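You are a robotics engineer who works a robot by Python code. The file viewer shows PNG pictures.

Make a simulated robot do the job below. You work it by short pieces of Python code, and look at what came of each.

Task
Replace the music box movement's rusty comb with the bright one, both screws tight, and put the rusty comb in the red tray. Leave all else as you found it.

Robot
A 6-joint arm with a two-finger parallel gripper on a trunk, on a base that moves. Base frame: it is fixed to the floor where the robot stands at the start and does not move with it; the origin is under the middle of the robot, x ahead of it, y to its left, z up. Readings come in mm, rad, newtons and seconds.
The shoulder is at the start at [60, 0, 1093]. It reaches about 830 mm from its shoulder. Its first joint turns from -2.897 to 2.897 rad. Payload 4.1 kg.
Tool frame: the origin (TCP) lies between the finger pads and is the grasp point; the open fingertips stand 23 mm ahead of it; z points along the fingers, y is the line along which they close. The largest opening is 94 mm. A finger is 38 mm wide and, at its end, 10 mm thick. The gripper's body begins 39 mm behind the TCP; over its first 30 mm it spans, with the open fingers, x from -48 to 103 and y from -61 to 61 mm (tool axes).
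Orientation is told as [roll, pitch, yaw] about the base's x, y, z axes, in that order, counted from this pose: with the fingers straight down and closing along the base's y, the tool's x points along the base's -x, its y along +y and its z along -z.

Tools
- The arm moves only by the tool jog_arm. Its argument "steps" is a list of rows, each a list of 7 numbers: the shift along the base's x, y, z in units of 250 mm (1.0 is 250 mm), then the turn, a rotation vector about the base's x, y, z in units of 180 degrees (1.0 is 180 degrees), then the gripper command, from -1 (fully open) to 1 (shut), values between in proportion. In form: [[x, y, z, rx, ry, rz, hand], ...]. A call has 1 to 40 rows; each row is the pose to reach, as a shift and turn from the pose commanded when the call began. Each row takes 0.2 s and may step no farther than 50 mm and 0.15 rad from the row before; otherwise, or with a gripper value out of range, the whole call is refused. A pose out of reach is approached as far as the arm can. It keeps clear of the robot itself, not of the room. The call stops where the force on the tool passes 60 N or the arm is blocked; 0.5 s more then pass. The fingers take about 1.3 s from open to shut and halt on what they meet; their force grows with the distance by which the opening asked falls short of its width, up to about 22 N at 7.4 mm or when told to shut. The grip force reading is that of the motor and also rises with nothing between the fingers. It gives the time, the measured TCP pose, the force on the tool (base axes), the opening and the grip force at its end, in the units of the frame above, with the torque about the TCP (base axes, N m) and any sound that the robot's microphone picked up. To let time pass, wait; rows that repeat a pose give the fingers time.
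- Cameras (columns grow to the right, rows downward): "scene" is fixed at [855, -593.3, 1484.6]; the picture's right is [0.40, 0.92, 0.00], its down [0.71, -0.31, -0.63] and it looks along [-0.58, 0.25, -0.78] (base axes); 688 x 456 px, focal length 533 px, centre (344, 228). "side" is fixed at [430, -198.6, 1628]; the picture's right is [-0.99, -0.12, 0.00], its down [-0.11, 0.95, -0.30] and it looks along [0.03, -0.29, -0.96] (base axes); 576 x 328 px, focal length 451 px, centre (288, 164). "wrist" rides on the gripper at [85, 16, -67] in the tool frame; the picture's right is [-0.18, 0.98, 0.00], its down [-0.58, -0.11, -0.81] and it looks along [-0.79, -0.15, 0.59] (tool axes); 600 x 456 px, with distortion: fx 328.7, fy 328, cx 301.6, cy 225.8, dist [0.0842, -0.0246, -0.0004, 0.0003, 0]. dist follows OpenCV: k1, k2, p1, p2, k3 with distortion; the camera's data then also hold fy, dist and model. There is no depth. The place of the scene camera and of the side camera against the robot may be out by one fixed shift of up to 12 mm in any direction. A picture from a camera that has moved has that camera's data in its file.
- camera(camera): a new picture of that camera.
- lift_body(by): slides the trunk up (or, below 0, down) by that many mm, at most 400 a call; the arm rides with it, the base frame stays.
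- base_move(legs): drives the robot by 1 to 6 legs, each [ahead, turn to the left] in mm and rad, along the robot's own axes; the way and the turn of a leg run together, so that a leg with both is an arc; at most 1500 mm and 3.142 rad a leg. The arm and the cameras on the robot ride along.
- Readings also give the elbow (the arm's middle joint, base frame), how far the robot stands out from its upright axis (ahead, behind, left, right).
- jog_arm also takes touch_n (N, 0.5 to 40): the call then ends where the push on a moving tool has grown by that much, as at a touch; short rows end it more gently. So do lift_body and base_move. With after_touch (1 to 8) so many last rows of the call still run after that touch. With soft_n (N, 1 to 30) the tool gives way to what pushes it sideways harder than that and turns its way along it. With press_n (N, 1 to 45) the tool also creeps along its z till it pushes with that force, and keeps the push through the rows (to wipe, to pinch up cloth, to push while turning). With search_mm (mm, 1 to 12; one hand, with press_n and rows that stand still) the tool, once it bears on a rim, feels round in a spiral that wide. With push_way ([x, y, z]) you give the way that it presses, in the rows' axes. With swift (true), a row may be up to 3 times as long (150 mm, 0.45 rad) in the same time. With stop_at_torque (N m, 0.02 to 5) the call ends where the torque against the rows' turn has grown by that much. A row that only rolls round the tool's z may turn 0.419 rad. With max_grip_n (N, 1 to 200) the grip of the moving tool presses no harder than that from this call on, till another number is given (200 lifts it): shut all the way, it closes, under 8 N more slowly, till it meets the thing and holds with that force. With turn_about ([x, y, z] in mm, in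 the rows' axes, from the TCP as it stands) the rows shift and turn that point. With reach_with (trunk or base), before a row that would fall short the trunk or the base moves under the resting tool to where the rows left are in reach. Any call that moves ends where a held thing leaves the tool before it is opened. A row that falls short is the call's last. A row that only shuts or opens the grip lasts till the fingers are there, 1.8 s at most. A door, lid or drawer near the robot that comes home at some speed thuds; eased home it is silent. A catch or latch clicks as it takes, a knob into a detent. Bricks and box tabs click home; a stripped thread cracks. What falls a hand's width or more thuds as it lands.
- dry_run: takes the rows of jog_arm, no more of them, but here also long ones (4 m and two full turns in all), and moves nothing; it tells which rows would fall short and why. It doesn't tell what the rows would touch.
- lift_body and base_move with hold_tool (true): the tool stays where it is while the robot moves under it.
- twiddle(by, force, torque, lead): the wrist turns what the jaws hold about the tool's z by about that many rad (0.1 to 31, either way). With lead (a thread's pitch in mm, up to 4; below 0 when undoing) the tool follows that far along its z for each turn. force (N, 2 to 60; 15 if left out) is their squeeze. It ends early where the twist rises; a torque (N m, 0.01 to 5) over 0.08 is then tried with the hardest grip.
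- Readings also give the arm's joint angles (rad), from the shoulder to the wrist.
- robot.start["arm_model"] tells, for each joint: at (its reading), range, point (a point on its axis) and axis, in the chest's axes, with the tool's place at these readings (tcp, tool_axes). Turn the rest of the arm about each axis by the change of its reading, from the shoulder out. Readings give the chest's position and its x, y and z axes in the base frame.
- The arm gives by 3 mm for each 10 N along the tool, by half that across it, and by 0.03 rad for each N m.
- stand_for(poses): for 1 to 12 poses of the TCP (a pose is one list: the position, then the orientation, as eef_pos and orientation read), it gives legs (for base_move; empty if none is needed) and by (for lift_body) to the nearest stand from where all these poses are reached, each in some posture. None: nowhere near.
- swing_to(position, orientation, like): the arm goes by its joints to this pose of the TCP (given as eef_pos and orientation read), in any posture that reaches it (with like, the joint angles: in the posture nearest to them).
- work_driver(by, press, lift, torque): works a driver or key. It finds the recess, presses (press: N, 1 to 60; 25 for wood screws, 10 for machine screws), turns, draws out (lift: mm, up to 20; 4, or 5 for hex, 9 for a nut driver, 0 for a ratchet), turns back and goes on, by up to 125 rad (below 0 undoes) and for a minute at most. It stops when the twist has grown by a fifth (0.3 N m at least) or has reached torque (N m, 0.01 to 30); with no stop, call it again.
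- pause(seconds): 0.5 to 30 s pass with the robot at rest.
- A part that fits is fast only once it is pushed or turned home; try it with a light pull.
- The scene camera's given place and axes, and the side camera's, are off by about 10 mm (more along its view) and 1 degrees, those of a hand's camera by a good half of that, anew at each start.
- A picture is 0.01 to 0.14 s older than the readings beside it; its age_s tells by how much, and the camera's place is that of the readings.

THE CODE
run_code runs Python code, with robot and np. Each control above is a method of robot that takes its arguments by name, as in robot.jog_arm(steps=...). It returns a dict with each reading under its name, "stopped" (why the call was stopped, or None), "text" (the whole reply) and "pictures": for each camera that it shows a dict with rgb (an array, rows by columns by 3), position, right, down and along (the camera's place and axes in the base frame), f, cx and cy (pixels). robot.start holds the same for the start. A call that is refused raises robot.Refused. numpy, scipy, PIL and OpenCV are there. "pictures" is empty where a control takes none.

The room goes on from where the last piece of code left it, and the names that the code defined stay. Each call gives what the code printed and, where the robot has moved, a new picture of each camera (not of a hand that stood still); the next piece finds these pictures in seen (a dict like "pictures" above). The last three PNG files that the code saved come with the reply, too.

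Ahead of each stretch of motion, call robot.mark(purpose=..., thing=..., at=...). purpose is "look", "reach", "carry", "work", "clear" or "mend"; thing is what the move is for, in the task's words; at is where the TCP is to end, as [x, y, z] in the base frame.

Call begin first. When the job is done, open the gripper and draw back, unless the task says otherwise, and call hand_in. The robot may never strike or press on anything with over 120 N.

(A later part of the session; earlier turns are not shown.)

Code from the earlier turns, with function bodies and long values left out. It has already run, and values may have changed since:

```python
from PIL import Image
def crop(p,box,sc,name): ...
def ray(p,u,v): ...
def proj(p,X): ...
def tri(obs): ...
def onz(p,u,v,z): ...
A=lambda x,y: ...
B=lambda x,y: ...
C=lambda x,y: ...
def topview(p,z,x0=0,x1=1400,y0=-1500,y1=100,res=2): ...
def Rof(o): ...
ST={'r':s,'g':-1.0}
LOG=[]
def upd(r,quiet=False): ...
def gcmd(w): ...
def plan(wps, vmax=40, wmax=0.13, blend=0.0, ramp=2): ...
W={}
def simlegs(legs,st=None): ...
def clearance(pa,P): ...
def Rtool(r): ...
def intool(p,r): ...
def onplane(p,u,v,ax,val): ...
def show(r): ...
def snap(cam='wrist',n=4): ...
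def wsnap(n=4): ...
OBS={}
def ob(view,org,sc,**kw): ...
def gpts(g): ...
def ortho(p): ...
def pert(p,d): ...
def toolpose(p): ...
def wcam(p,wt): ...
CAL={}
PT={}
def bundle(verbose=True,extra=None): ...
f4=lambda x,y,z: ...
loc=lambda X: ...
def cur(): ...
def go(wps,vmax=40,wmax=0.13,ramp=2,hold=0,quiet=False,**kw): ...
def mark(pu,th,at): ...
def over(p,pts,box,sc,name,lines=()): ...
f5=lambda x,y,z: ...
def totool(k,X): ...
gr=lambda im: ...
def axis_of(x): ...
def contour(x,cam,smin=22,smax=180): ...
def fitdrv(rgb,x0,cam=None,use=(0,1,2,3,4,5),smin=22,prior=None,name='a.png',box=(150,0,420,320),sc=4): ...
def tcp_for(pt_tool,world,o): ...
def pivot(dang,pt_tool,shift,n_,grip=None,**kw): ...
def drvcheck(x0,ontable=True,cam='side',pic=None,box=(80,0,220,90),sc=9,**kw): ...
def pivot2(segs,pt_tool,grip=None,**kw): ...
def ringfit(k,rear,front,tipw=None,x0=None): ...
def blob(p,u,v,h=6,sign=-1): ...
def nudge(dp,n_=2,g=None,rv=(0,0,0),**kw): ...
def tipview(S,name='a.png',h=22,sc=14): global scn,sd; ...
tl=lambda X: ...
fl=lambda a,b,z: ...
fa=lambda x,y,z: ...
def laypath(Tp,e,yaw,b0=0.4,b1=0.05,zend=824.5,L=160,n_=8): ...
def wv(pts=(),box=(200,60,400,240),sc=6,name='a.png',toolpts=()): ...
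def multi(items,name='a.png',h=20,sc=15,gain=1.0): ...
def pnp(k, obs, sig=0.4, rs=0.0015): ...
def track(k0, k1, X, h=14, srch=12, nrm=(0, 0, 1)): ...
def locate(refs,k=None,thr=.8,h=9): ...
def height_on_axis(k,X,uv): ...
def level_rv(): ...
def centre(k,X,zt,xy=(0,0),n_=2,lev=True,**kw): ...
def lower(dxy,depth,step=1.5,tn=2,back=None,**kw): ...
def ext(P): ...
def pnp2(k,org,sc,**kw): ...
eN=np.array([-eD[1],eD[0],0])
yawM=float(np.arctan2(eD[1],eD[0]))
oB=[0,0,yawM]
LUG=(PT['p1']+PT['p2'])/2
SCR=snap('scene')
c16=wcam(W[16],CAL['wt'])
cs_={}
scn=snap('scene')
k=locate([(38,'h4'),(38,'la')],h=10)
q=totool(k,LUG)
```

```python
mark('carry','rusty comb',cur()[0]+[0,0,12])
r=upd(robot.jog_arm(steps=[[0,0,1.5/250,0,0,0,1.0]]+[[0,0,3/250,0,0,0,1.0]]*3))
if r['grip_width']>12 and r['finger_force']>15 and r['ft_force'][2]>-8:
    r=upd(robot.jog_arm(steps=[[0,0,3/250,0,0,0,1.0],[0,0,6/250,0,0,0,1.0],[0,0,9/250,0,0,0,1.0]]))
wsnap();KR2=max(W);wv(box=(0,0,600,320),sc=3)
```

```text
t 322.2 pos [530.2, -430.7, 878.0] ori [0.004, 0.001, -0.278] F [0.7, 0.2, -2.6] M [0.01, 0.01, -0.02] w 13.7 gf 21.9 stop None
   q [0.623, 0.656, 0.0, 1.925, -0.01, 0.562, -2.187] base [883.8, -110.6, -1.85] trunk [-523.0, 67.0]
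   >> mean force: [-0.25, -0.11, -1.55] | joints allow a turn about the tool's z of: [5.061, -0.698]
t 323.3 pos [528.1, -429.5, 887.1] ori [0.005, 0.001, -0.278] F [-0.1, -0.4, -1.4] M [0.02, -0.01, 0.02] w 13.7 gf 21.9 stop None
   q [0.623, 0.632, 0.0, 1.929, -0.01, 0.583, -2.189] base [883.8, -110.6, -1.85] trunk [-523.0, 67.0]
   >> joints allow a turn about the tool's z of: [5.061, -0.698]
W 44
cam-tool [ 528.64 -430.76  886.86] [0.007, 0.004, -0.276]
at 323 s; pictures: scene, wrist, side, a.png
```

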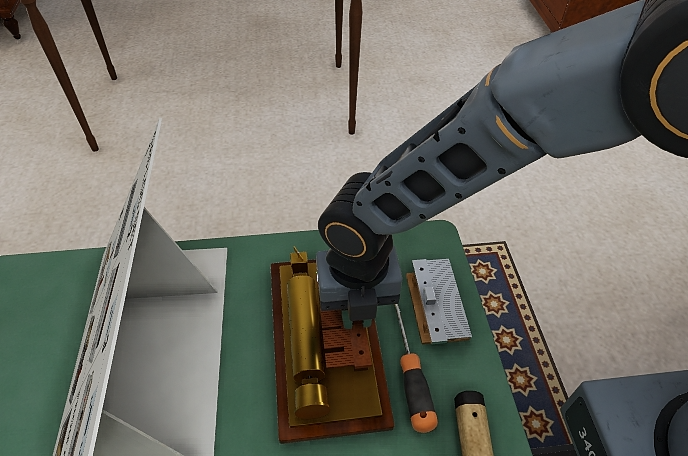

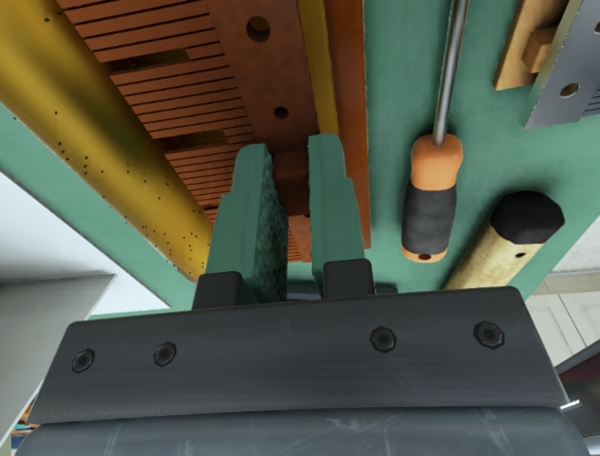

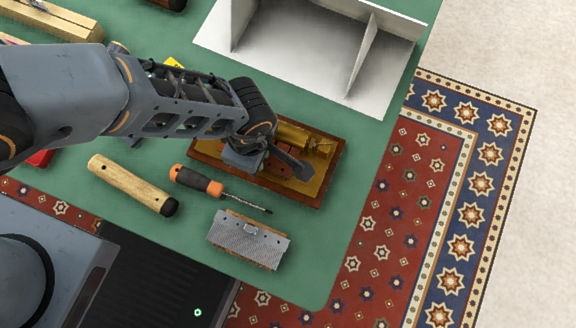

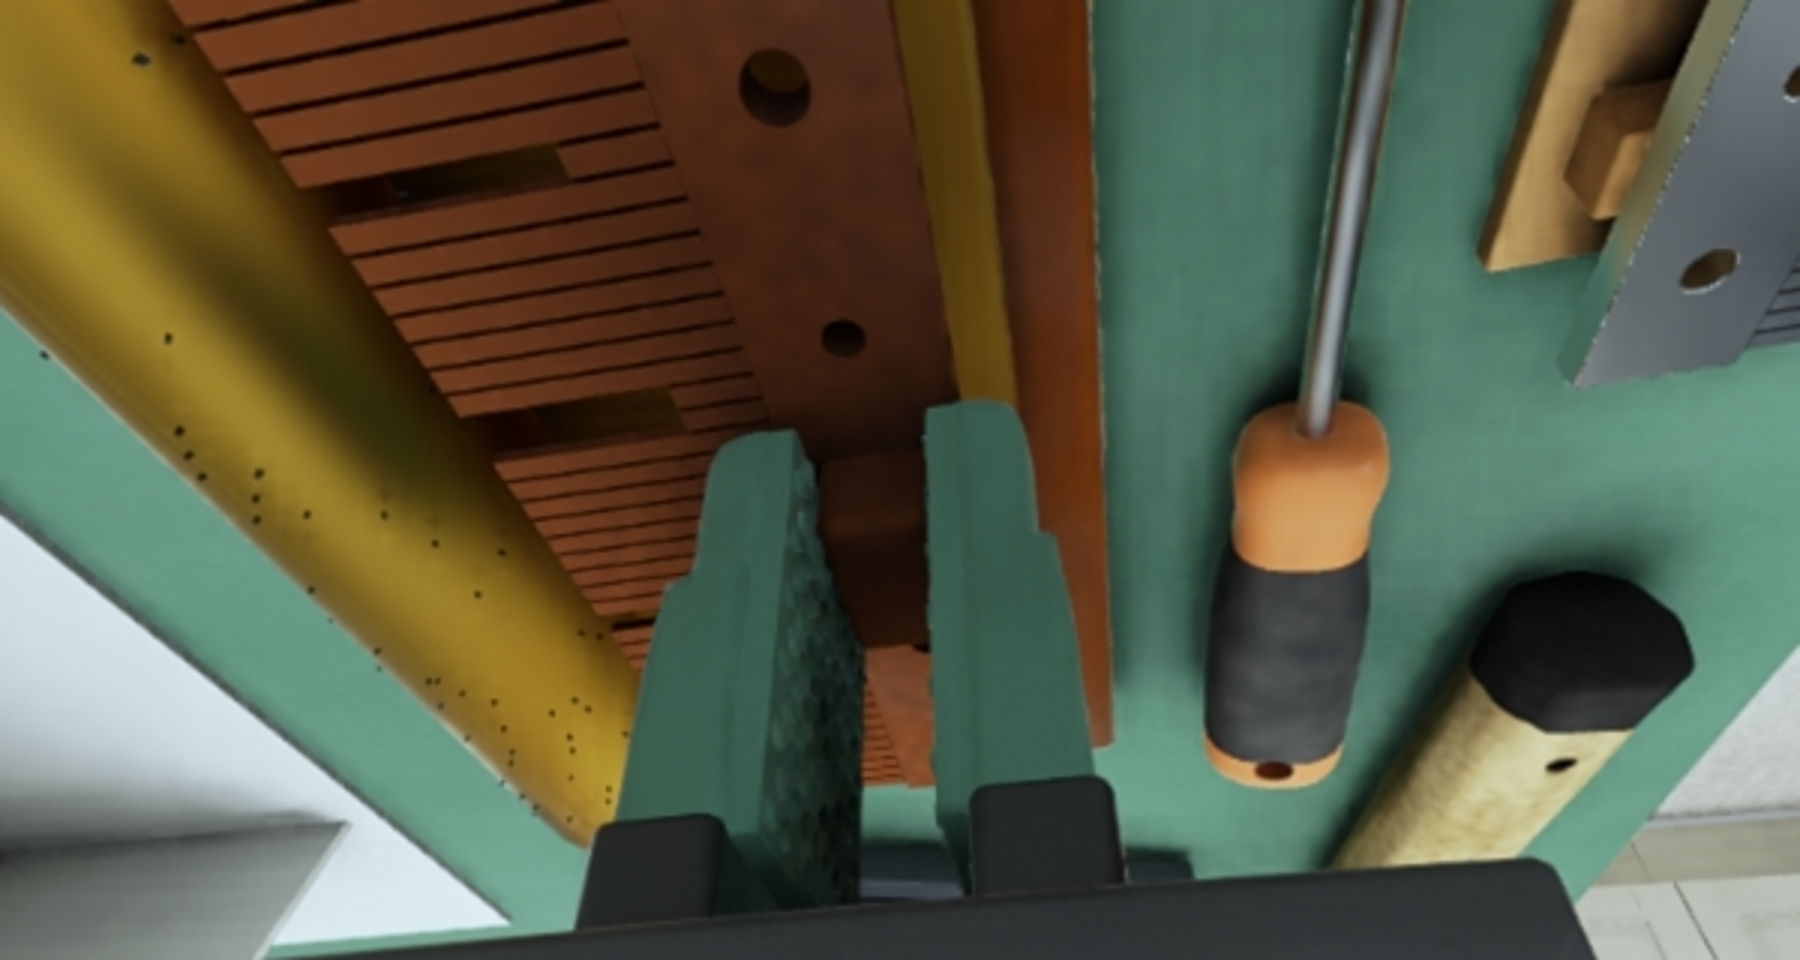

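```python
p0,o0=cur();tg=fl(1094,-147,868)
mark('carry','rusty comb',fl(1094,-147,834))
r=go([(p0+10*eN+[0,0,38],None,None),(tg+[-25,0,55],oB,None),(tg,None,None)],vmax=38,ramp=2)
wsnap();SCE=snap('scene');SDE=snap('side')
R,t=toolpose(W[max(W)])
over(wcam(W[max(W)],CAL['wt']),[],(0,0,600,320),3,'a.png',[[fl(1024,-136,808),fl(1164,-136,808),fl(1164,-194,808),fl(1024,-194,808)]])
crop(SCE,(300,265,400,385),9,'b.png')
```

```text
t 327.0 pos [1014.7, -439.8, 865.9] ori [0.0, -0.001, -0.273] F [-0.6, 0.7, -2.1] M [0.04, -0.01, -0.01] w 13.7 gf 21.9 stop None
   q [-0.777, 0.483, 0.0, 2.358, 0.0, 0.3, -0.801] base [883.8, -110.6, -1.85] trunk [-523.0, 67.0]
   >> joints allow a turn about the tool's z of: [3.84, -2.269]
W 45
at 327 s; pictures: scene, wrist, side, a.png, b.png
```

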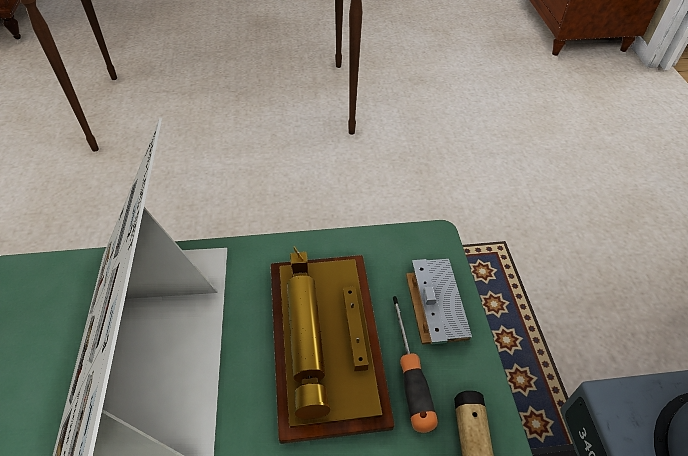

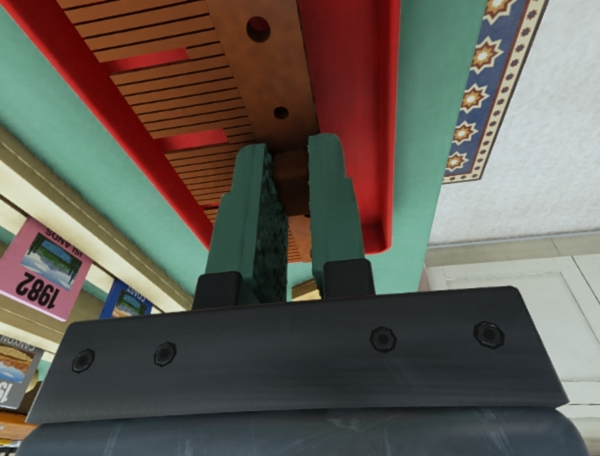

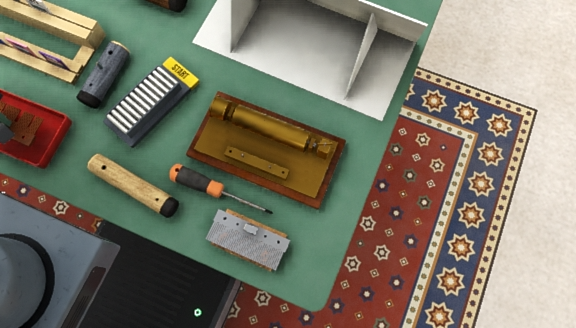

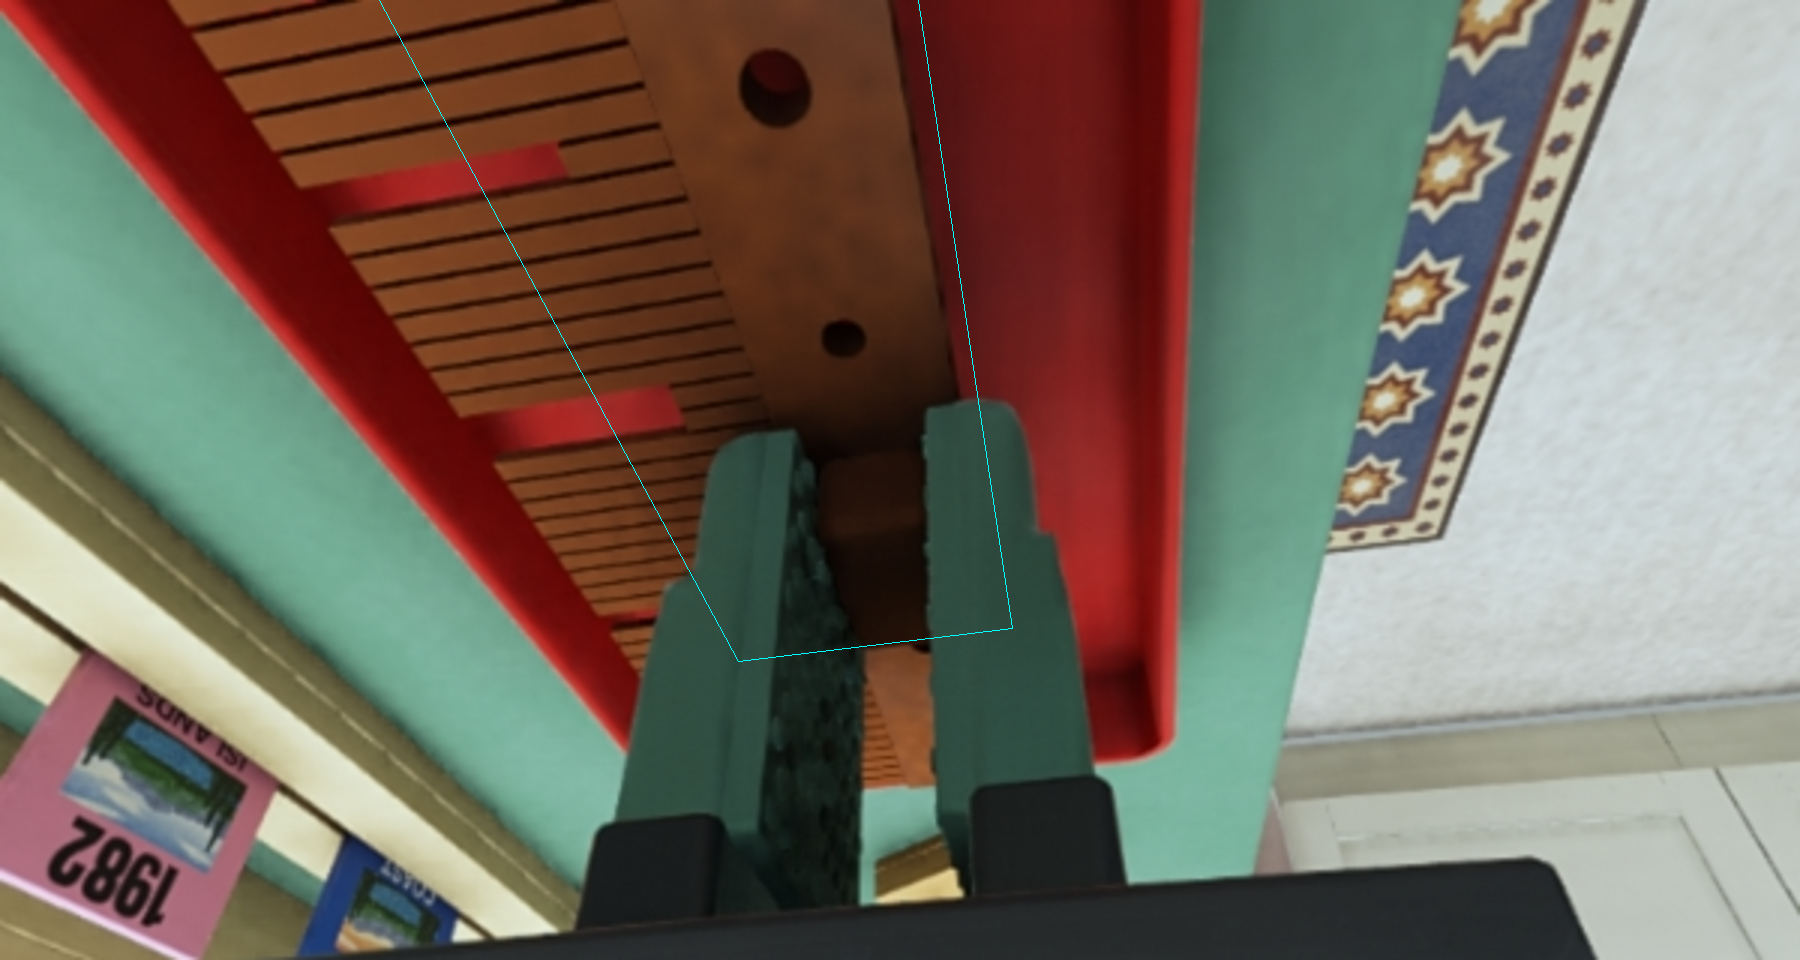

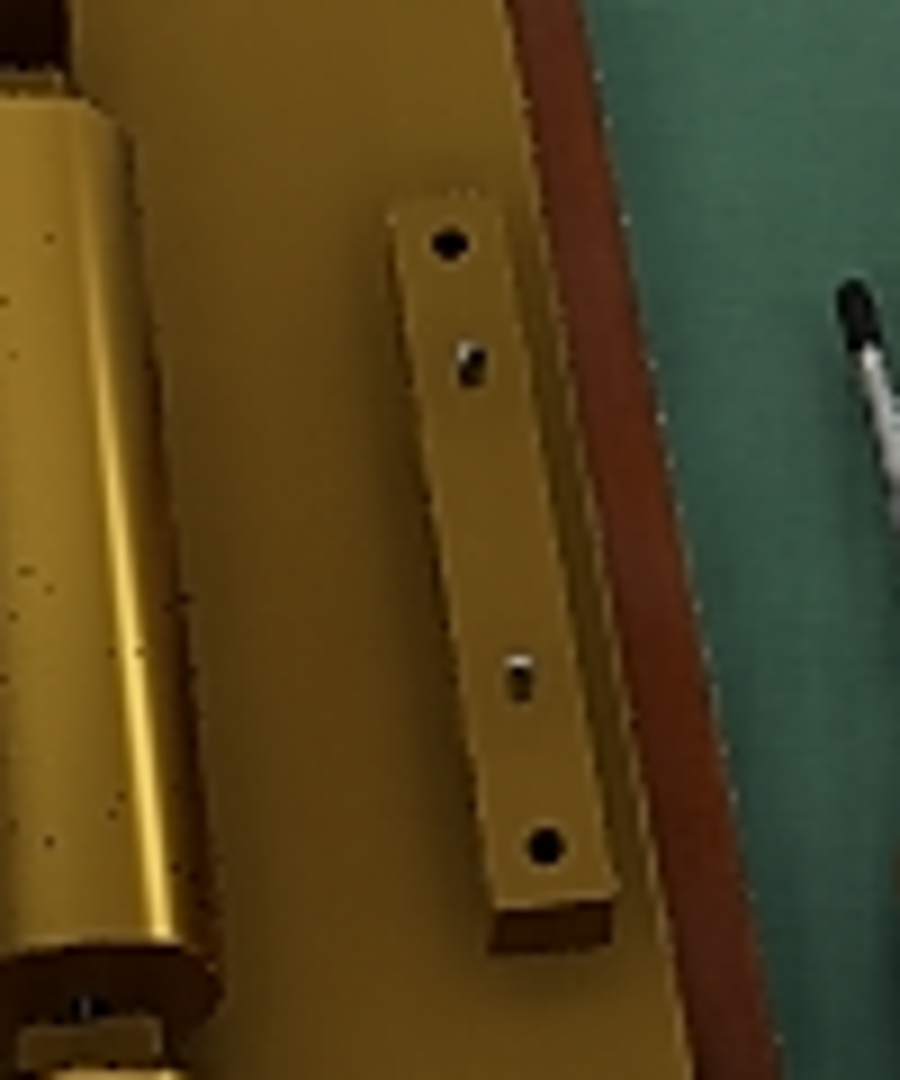

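```python
r=lower(np.zeros(3),38,step=3.5,tn=2.5);wsnap(2)
```

```text
t 329.7 pos [1014.3, -440.1, 837.3] ori [0.0, -0.001, -0.273] F [0.2, -0.1, -2.2] M [0.03, 0.01, 0.0] w 13.7 gf 21.9 stop stopped in row 11: the force on the tool changed by as much as was asked; the commanded pose now lies on the row's line, as far along as the tool got
   q [-0.775, 0.59, 0.0, 2.334, 0.0, 0.218, -0.803] base [883.8, -110.6, -1.85] trunk [-523.0, 67.0]
   >> joints allow a turn about the tool's z of: [0.698, -2.269] | stopped in row 11: the force on the tool changed by as much as was asked; the commanded pose now lies on the row's line, as far along as the tool got
W 46
at 330 s; pictures: scene, wrist, side
```

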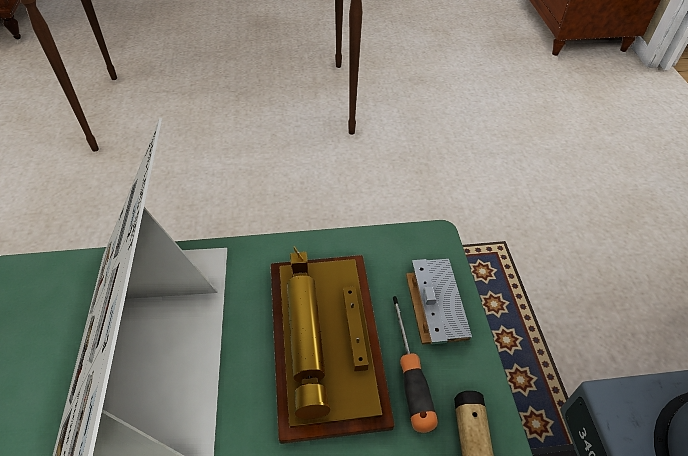

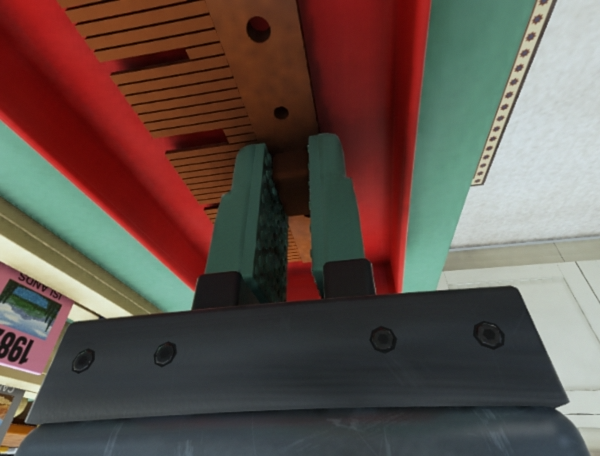

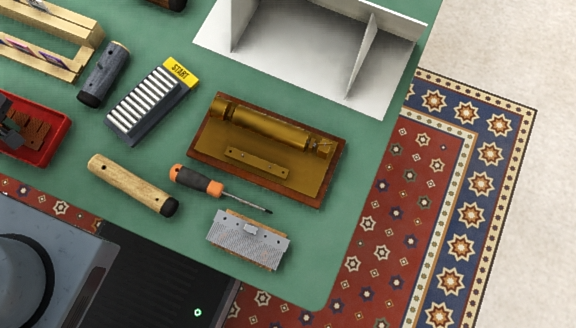

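```python
p0,o0=cur()
mark('clear','rusty comb',p0+[0,0,100])
ST['g']=gcmd(27)
r=upd(robot.jog_arm(steps=[[0,0,-1/250,0,0,0,1.0],[0,0,-1/250,0,0,0,ST['g']]]))
BL=(PT['h1']+PT['h2']+PT['h3']+PT['h4'])/4;v=PT['h4']-PT['h1'];yawB=float(np.arctan2(v[1],v[0]))-np.pi;print(BL,yawB)
mark('reach','bright comb',BL+[0,0,25.5])
tg=BL+[0,0,50]
wp=[(p0+[0,0,50],None,None),(p0+[-10,-20,115],None,None),(tg+[40,-15,70],[0,0,yawB+0.2],None),(tg+[0,0,25],[0,0,yawB],None),(tg,None,None)]
print(robot.dry_run(steps=plan(wp,35,0.14))['text'])
r=go(wp,vmax=35,wmax=0.14)
wsnap();wv([PT[k] for k in('h1','h2','h3','h4')],box=(0,0,600,320),sc=3)
```

```text
t 330.6 pos [1015.9, -438.8, 834.6] ori [0.0, -0.001, -0.273] F [-0.5, -0.1, -0.1] M [-0.02, 0.0, 0.0] w 26.7 gf 0.0 stop None
   q [-0.777, 0.593, 0.0, 2.335, -0.003, 0.213, -0.799] base [883.8, -110.6, -1.85] trunk [-523.0, 67.0]
   >> joints allow a turn about the tool's z of: [0.698, -2.269]
[ 521.66 -310.16  824.77] -3.4272371627201257
would fall short: row 12, 13, 14, 15, 16, 17, 18, 29, 30 (row 12: joint 3 at its end (1 is at the shoulder); short by 11.0 mm and 0.07 rad; another posture of the arm reaches the last pose; with reach_with the robot looks for a place from which the rows are in reach)
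t 334.1 pos [861.7, -420.1, 951.6] ori [-0.001, 0.003, -1.204] F [-0.5, 0.4, 0.2] M [-0.02, 0.0, -0.04] w 26.7 gf 0.1 stop None
   q [-0.265, 0.073, 0.0, 2.562, -0.002, 0.511, -0.38] base [883.8, -110.6, -1.85] trunk [-523.0, 67.0]
   >> out of reach, approached as far as the arm can: row 12 (row 12: joint 3 at its end (1 is at the shoulder); short by 11.0 mm and 0.07 rad) | joints allow a turn about the tool's z of: [3.316, -2.618]
W 47
cam-tool [ 862.42 -419.14  949.83] [0.0031, 0.0051, -1.2022]
at 334 s; pictures: scene, wrist, side, a.png
```

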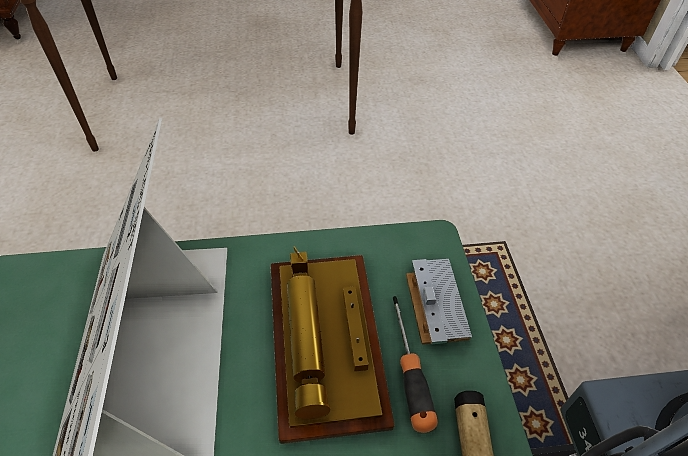

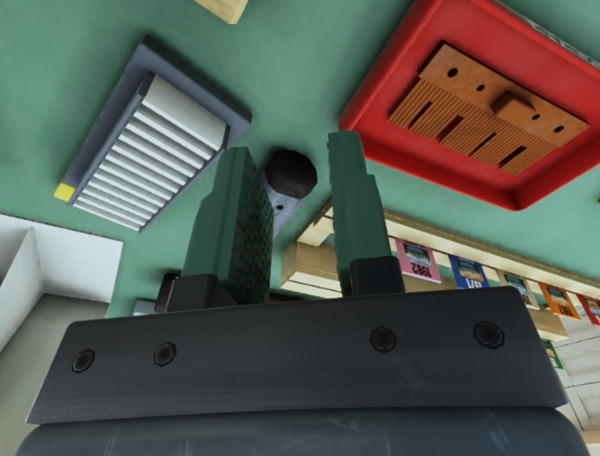

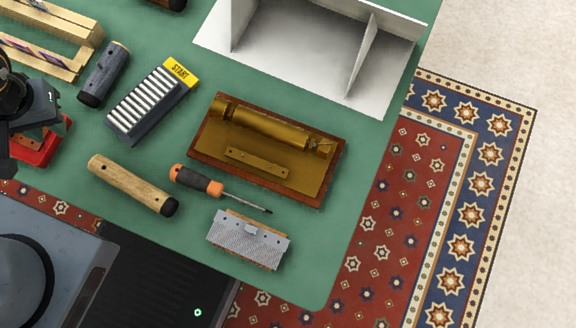

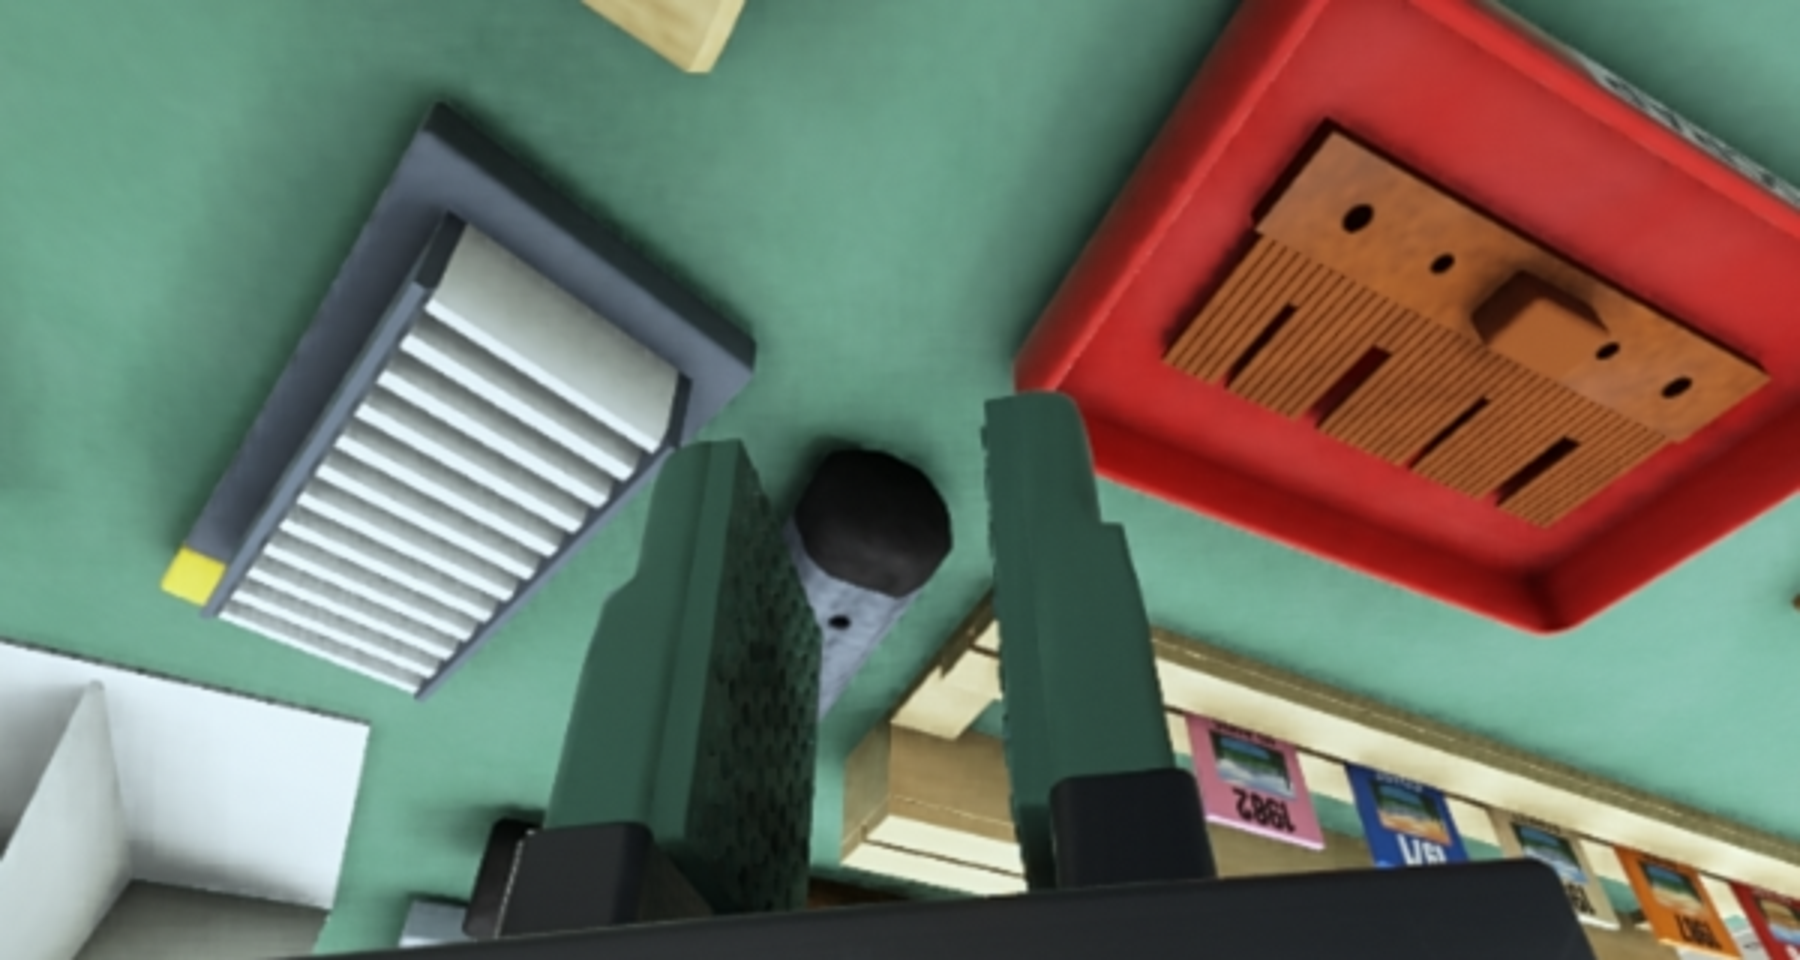

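```python
ST['yaw']=-1.2
wp=[([770,-445,948],[0,0,-1.8],None),([640,-375,940],[0,0,-2.8],None),(tg+[0,0,30],[0,0,yawB],None),(tg,None,None)]
print(robot.dry_run(steps=plan(wp+[(BL+[0,0,24],None,None)],35,0.14))['text'],len(plan(wp+[(BL+[0,0,24],None,None)],35,0.14)))
```

```text
every row is in reach 20
at 334 s; pictures: scene, wrist, side
```

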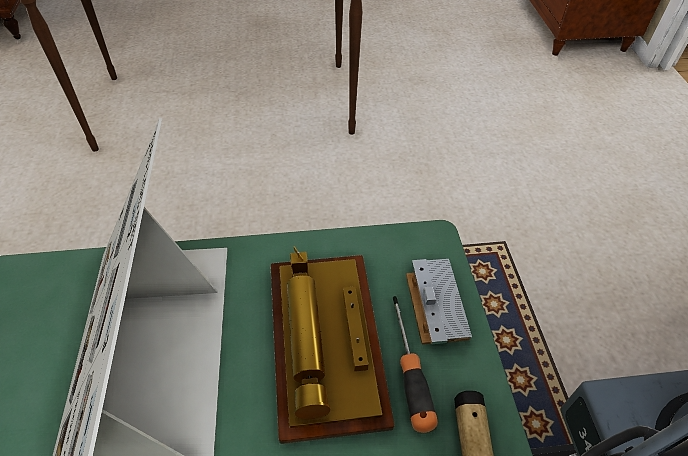

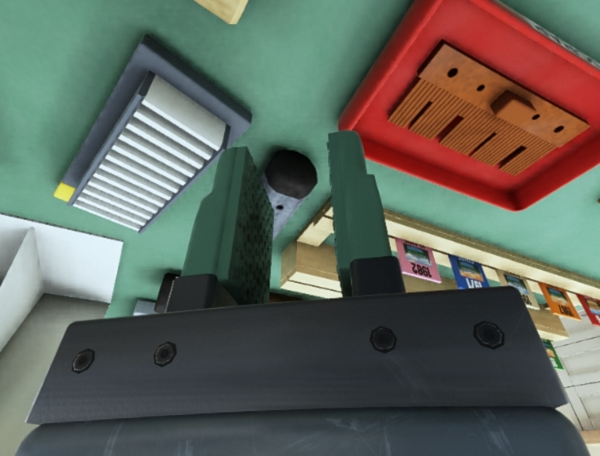

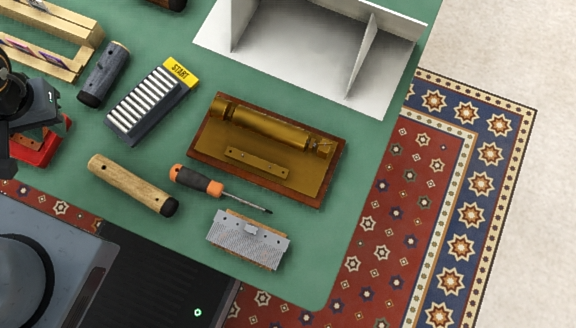

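```python
_go=go
def go(wps,vmax=40,wmax=0.13,ramp=2,**kw):
    tx=robot.dry_run(steps=plan(wps,vmax,wmax,ramp=ramp))['text']
    assert tx.startswith('every row'),tx
    return _go(wps,vmax,wmax,ramp,**kw)
r=go(wp,vmax=35,wmax=0.14)
wsnap();wv([PT[k] for k in('h1','h2','h3','h4')],box=(0,0,600,320),sc=3)
```

```text
t 338.3 pos [522.1, -309.2, 872.9] ori [-0.002, 0.003, 2.856] F [0.6, -0.2, -0.1] M [0.01, 0.0, 0.0] w 26.7 gf 0.1 stop None
   q [0.897, 0.567, 0.0, 2.142, 0.002, 0.436, 0.679] base [883.8, -110.6, -1.85] trunk [-523.0, 67.0]
   >> joints allow a turn about the tool's z of: [2.269, -3.665]
W 48
cam-tool [ 523.34 -308.1   873.03] [-0.0008, 0.0035, 2.8561]
at 338 s; pictures: scene, wrist, side, a.png
```

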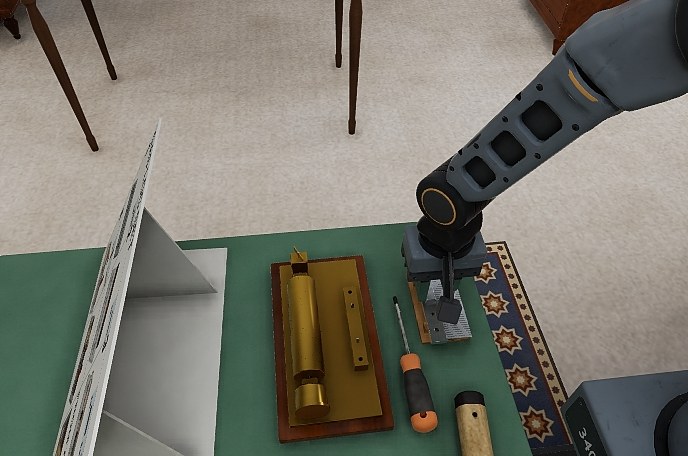

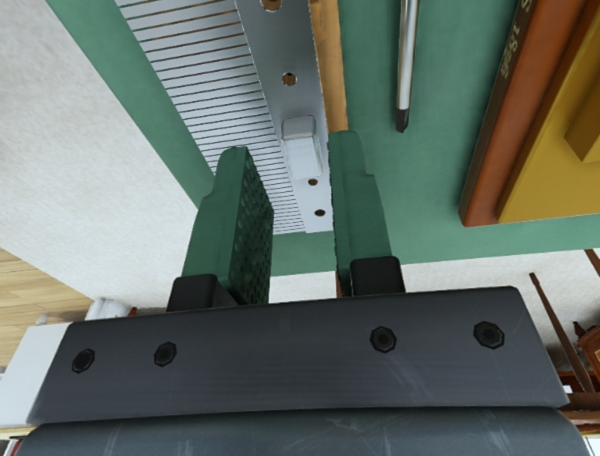

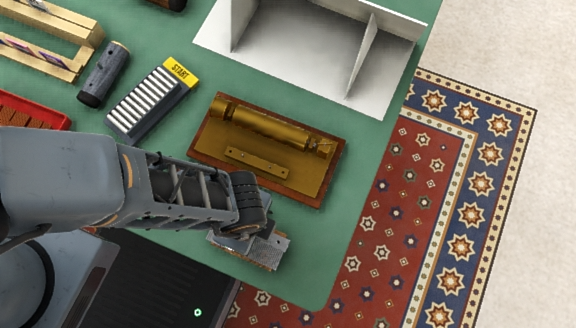

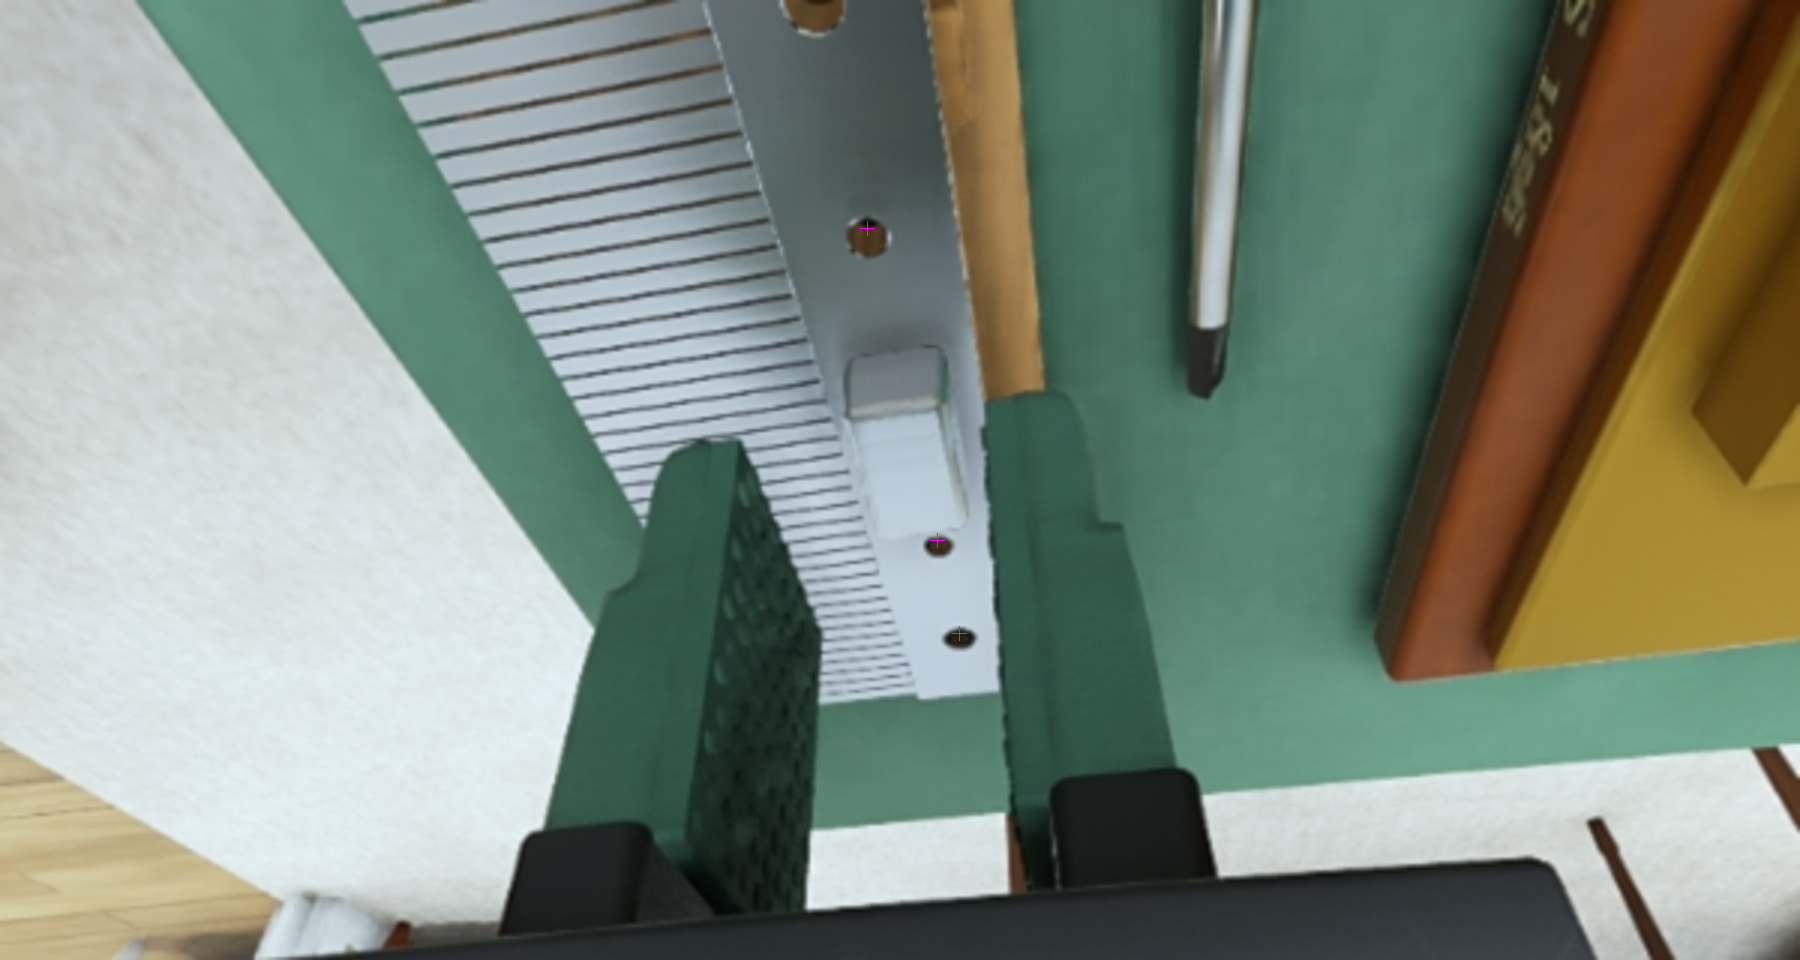

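```python
ob(48,(0,0),3,h1=(959,638),h2=(938,546),h3=(868,237),brass1=(1497,669))
_e2=ext
def ext(P): return _e2(P)+[(P['h2'][2]-P['h1'][2])/.15,(P['h3'][2]-P['h4'][2])/.15,(np.linalg.norm(P['h3']-P['h2'])-np.linalg.norm(P['p1']-P['p2']))/.1]
bundle(False,ext);wt=CAL['wt'];BL=(PT['h2']+PT['h3'])/2;LUG=(PT['p1']+PT['p2'])/2
print([totool(48,PT[k]) for k in('h1','h2','h3','h4')],wt['position'])
centre(48,BL,25.5,n_=3,lev=False)
r=upd(robot.jog_arm(steps=[[0,0,0,0,0,0,1.0]]*3));ST['g']=1.0
wsnap();wv(box=(0,0,600,320),sc=3)
```

```text
[array([-53.03,   2.49,  46.58]), array([-28.15,   2.51,  46.67]), array([25.6 ,  2.57, 46.86]), array([50.54,  2.56, 46.95])] [ 89.32  18.77 -67.81]
dp [ -1.87  -2.08 -21.27] rv [0.0, 0.0, 0.0]
t 339.4 pos [520.7, -312.0, 852.8] ori [-0.002, 0.003, 2.856] F [-0.7, -0.4, -0.4] M [-0.03, -0.03, -0.02] w 26.7 gf 0.1 stop None
   q [0.892, 0.632, 0.0, 2.119, 0.0, 0.396, 0.684] base [883.8, -110.6, -1.85] trunk [-523.0, 67.0]
   >> joints allow a turn about the tool's z of: [2.269, -3.665]
t 340.5 pos [520.6, -312.0, 852.3] ori [-0.002, 0.003, 2.856] F [-0.2, -0.2, 0.2] M [-0.05, 0.0, 0.02] w 13.6 gf 21.8 stop None
   q [0.892, 0.632, 0.0, 2.119, 0.002, 0.394, 0.684] base [883.8, -110.6, -1.85] trunk [-523.0, 67.0]
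   >> mean force: [-0.13, -0.02, -0.03] | joints allow a turn about the tool's z of: [2.269, -3.665]
W 49
cam-tool [ 521.18 -311.13  851.28] [-0.0005, 0.0029, 2.8565]
at 341 s; pictures: scene, wrist, side, a.png
```

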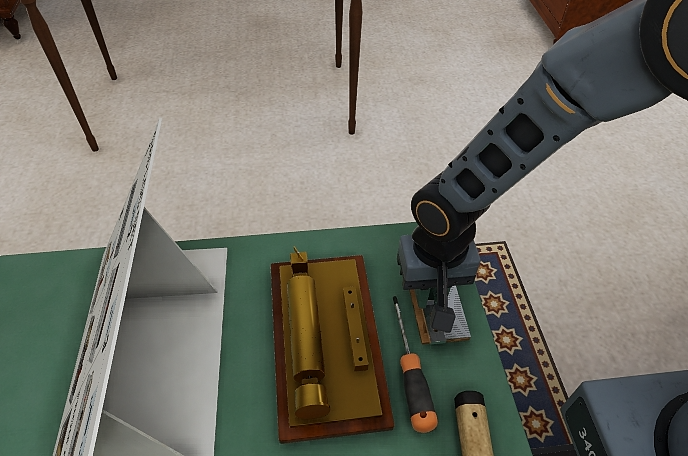

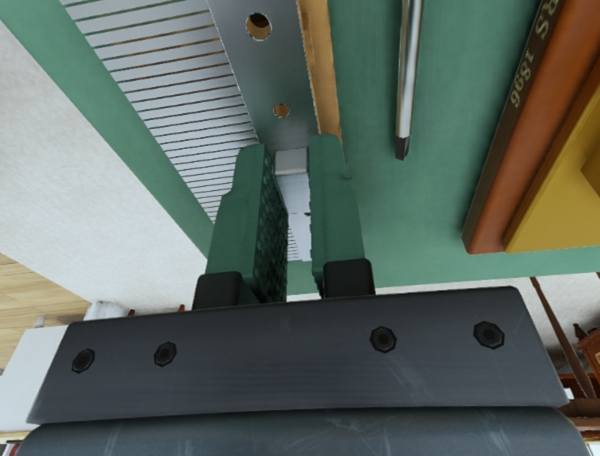

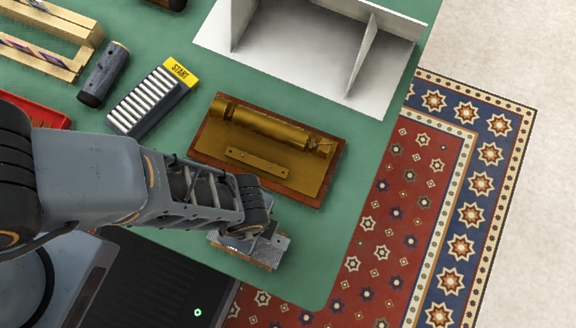

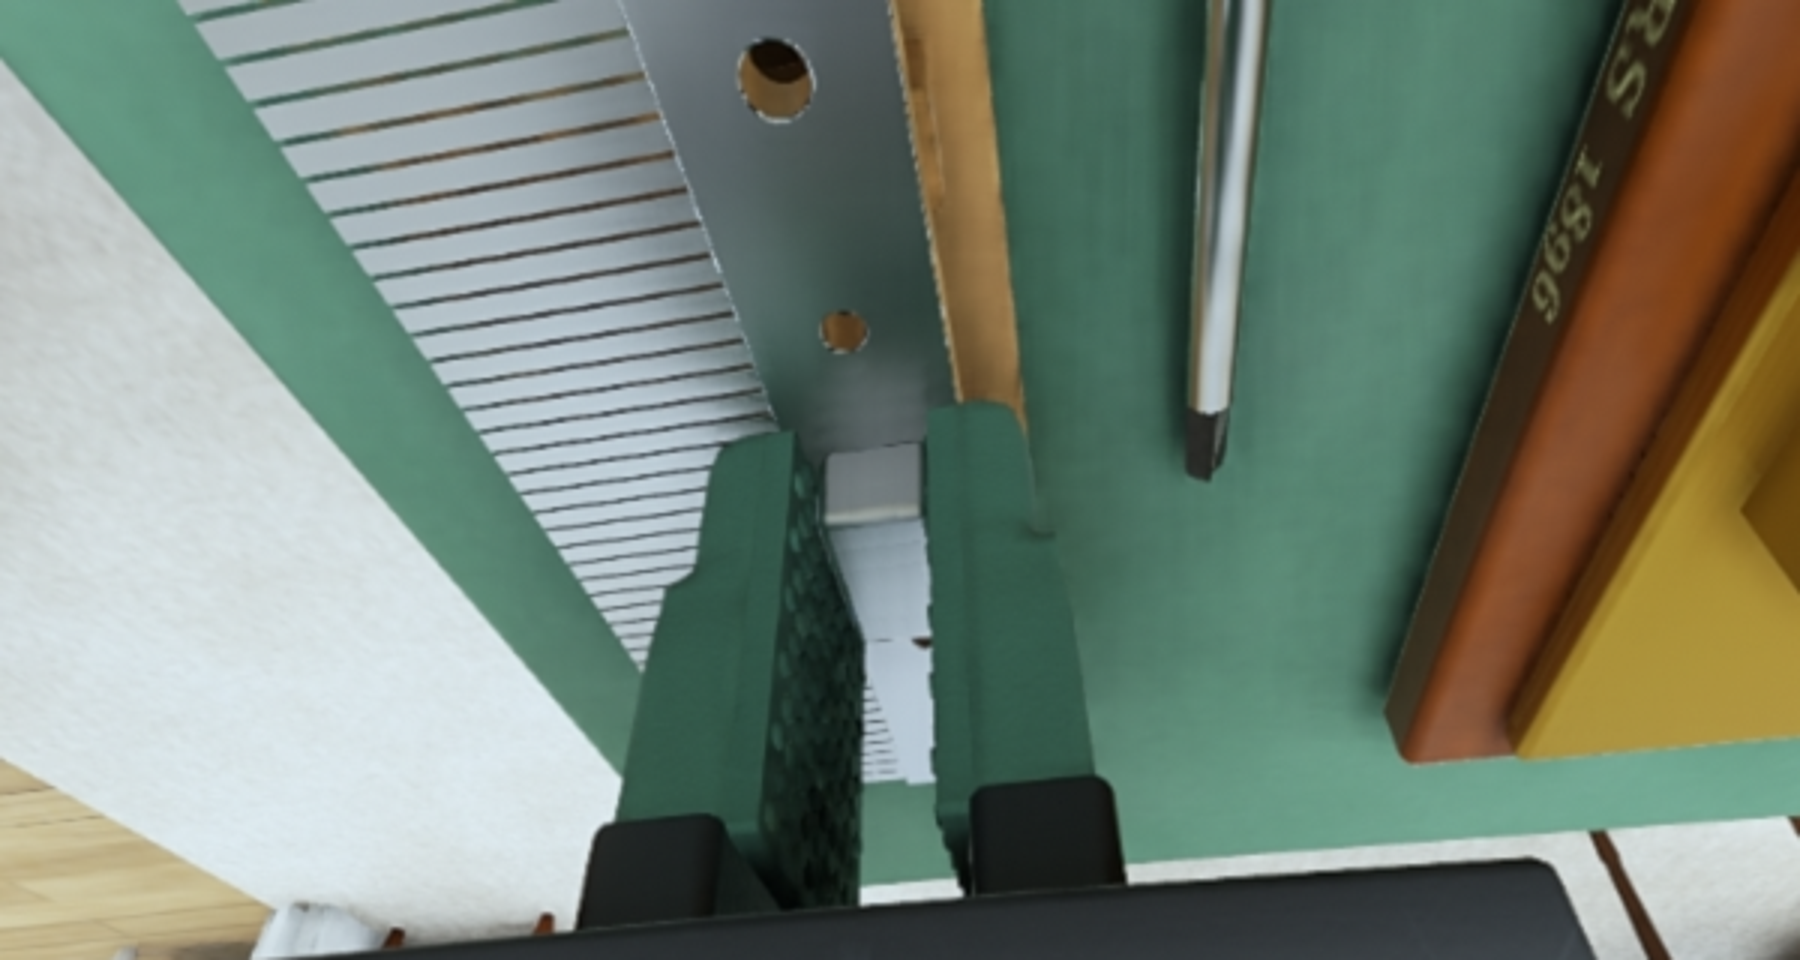

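```python
mark('carry','bright comb',LUG+[0,0,26])
r=nudge([0,0,8],2)
assert r['grip_width']>12 and r['finger_force']>15
p0,o0=cur();tg=LUG+[0,0,26+15]
wp=[(p0+[0,0,25],None,None),(fl(600,-185,908),[0,0,yawM-1.6],None),(fl(622,-245,908),[0,0,yawM-0.1],None),(tg+4*eN+[0,0,14],[0.002,0.002,yawM],None),(tg,None,None)]
r=go(wp,vmax=20,wmax=0.135,ramp=1.5)
wsnap();wv(box=(0,0,600,320),sc=3)
def obb(view,org,sc,h=3,**kw):
    for k_,(x,y) in kw.items(): OBS.setdefault(k_,{})[view]=blob(W[view],org[0]+x/sc,org[1]+y/sc,h)
obb(43,(0,0),3,dB=(108,416),dC=(213,551),dD=(266,591),dE=(406,616),dF=(452,665),dG=(478,622));obb(43,(0,0),3,6,dA=(71,126));obb(43,(0,0),3,8,la=(1582,813));ob(43,(0,0),3,q1=(838,346),dk=(1285,817))
obb(44,(0,0),3,dB=(168,339),dC=(259,473),dD=(307,514),dE=(435,544),dF=(478,595),dG=(502,552));obb(44,(0,0),3,6,dA=(141,60));obb(44,(0,0),3,8,la=(1561,766));ob(44,(0,0),3,dk=(1273,770))
obb(38,(100,0),4,dD=(42,587),dE=(201,631),dF=(254,701),dG=(285,648));ob(38,(100,0),4,dk=(1274,964))
ob(43,(0,0),3,h4=(1754,324));ob(44,(0,0),3,h4=(1709,270))
bundle(False,ext);wt=CAL['wt'];LUG=(PT['p1']+PT['p2'])/2
print([tl(PT[k]) for k in('dA','dB','dE','dk')])
for k in(43,44): print(k,totool(k,PT['p1']),totool(k,PT['p2']))
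REF44=[(44,n_) for n_ in('dA','dB','dC','dD','dE','dF','la','dk')]
k=locate(REF44,h=7);print(totool(k,PT['p1']),totool(k,PT['p2']))
```

```text
t 341.4 pos [521.0, -312.9, 860.2] ori [-0.002, 0.003, 2.856] F [0.0, -0.1, -1.3] M [-0.02, 0.01, 0.04] w 13.6 gf 21.3 stop None
   q [0.892, 0.607, 0.0, 2.126, 0.002, 0.414, 0.684] base [883.8, -110.6, -1.85] trunk [-523.0, 67.0]
   >> joints allow a turn about the tool's z of: [2.269, -3.665]
Traceback (most recent call last):
  File "code72", line 7, in <module>
    r=go(wp,vmax=20,wmax=0.135,ramp=1.5)
  File "code70", line 5, in go
    assert tx.startswith('every row'),tx
           ~~~~~~~~~~~~~^^^^^^^^^^^^^
AssertionError: would fall short: row 27, 28 (row 27: joint 6 at its end (1 is at the shoulder); short by 3.0 mm and 1.047 rad; another posture of the arm reaches the last pose; with reach_with the robot looks for a place from which the rows are in reach)
at 341 s; pictures: scene, wrist, side
```

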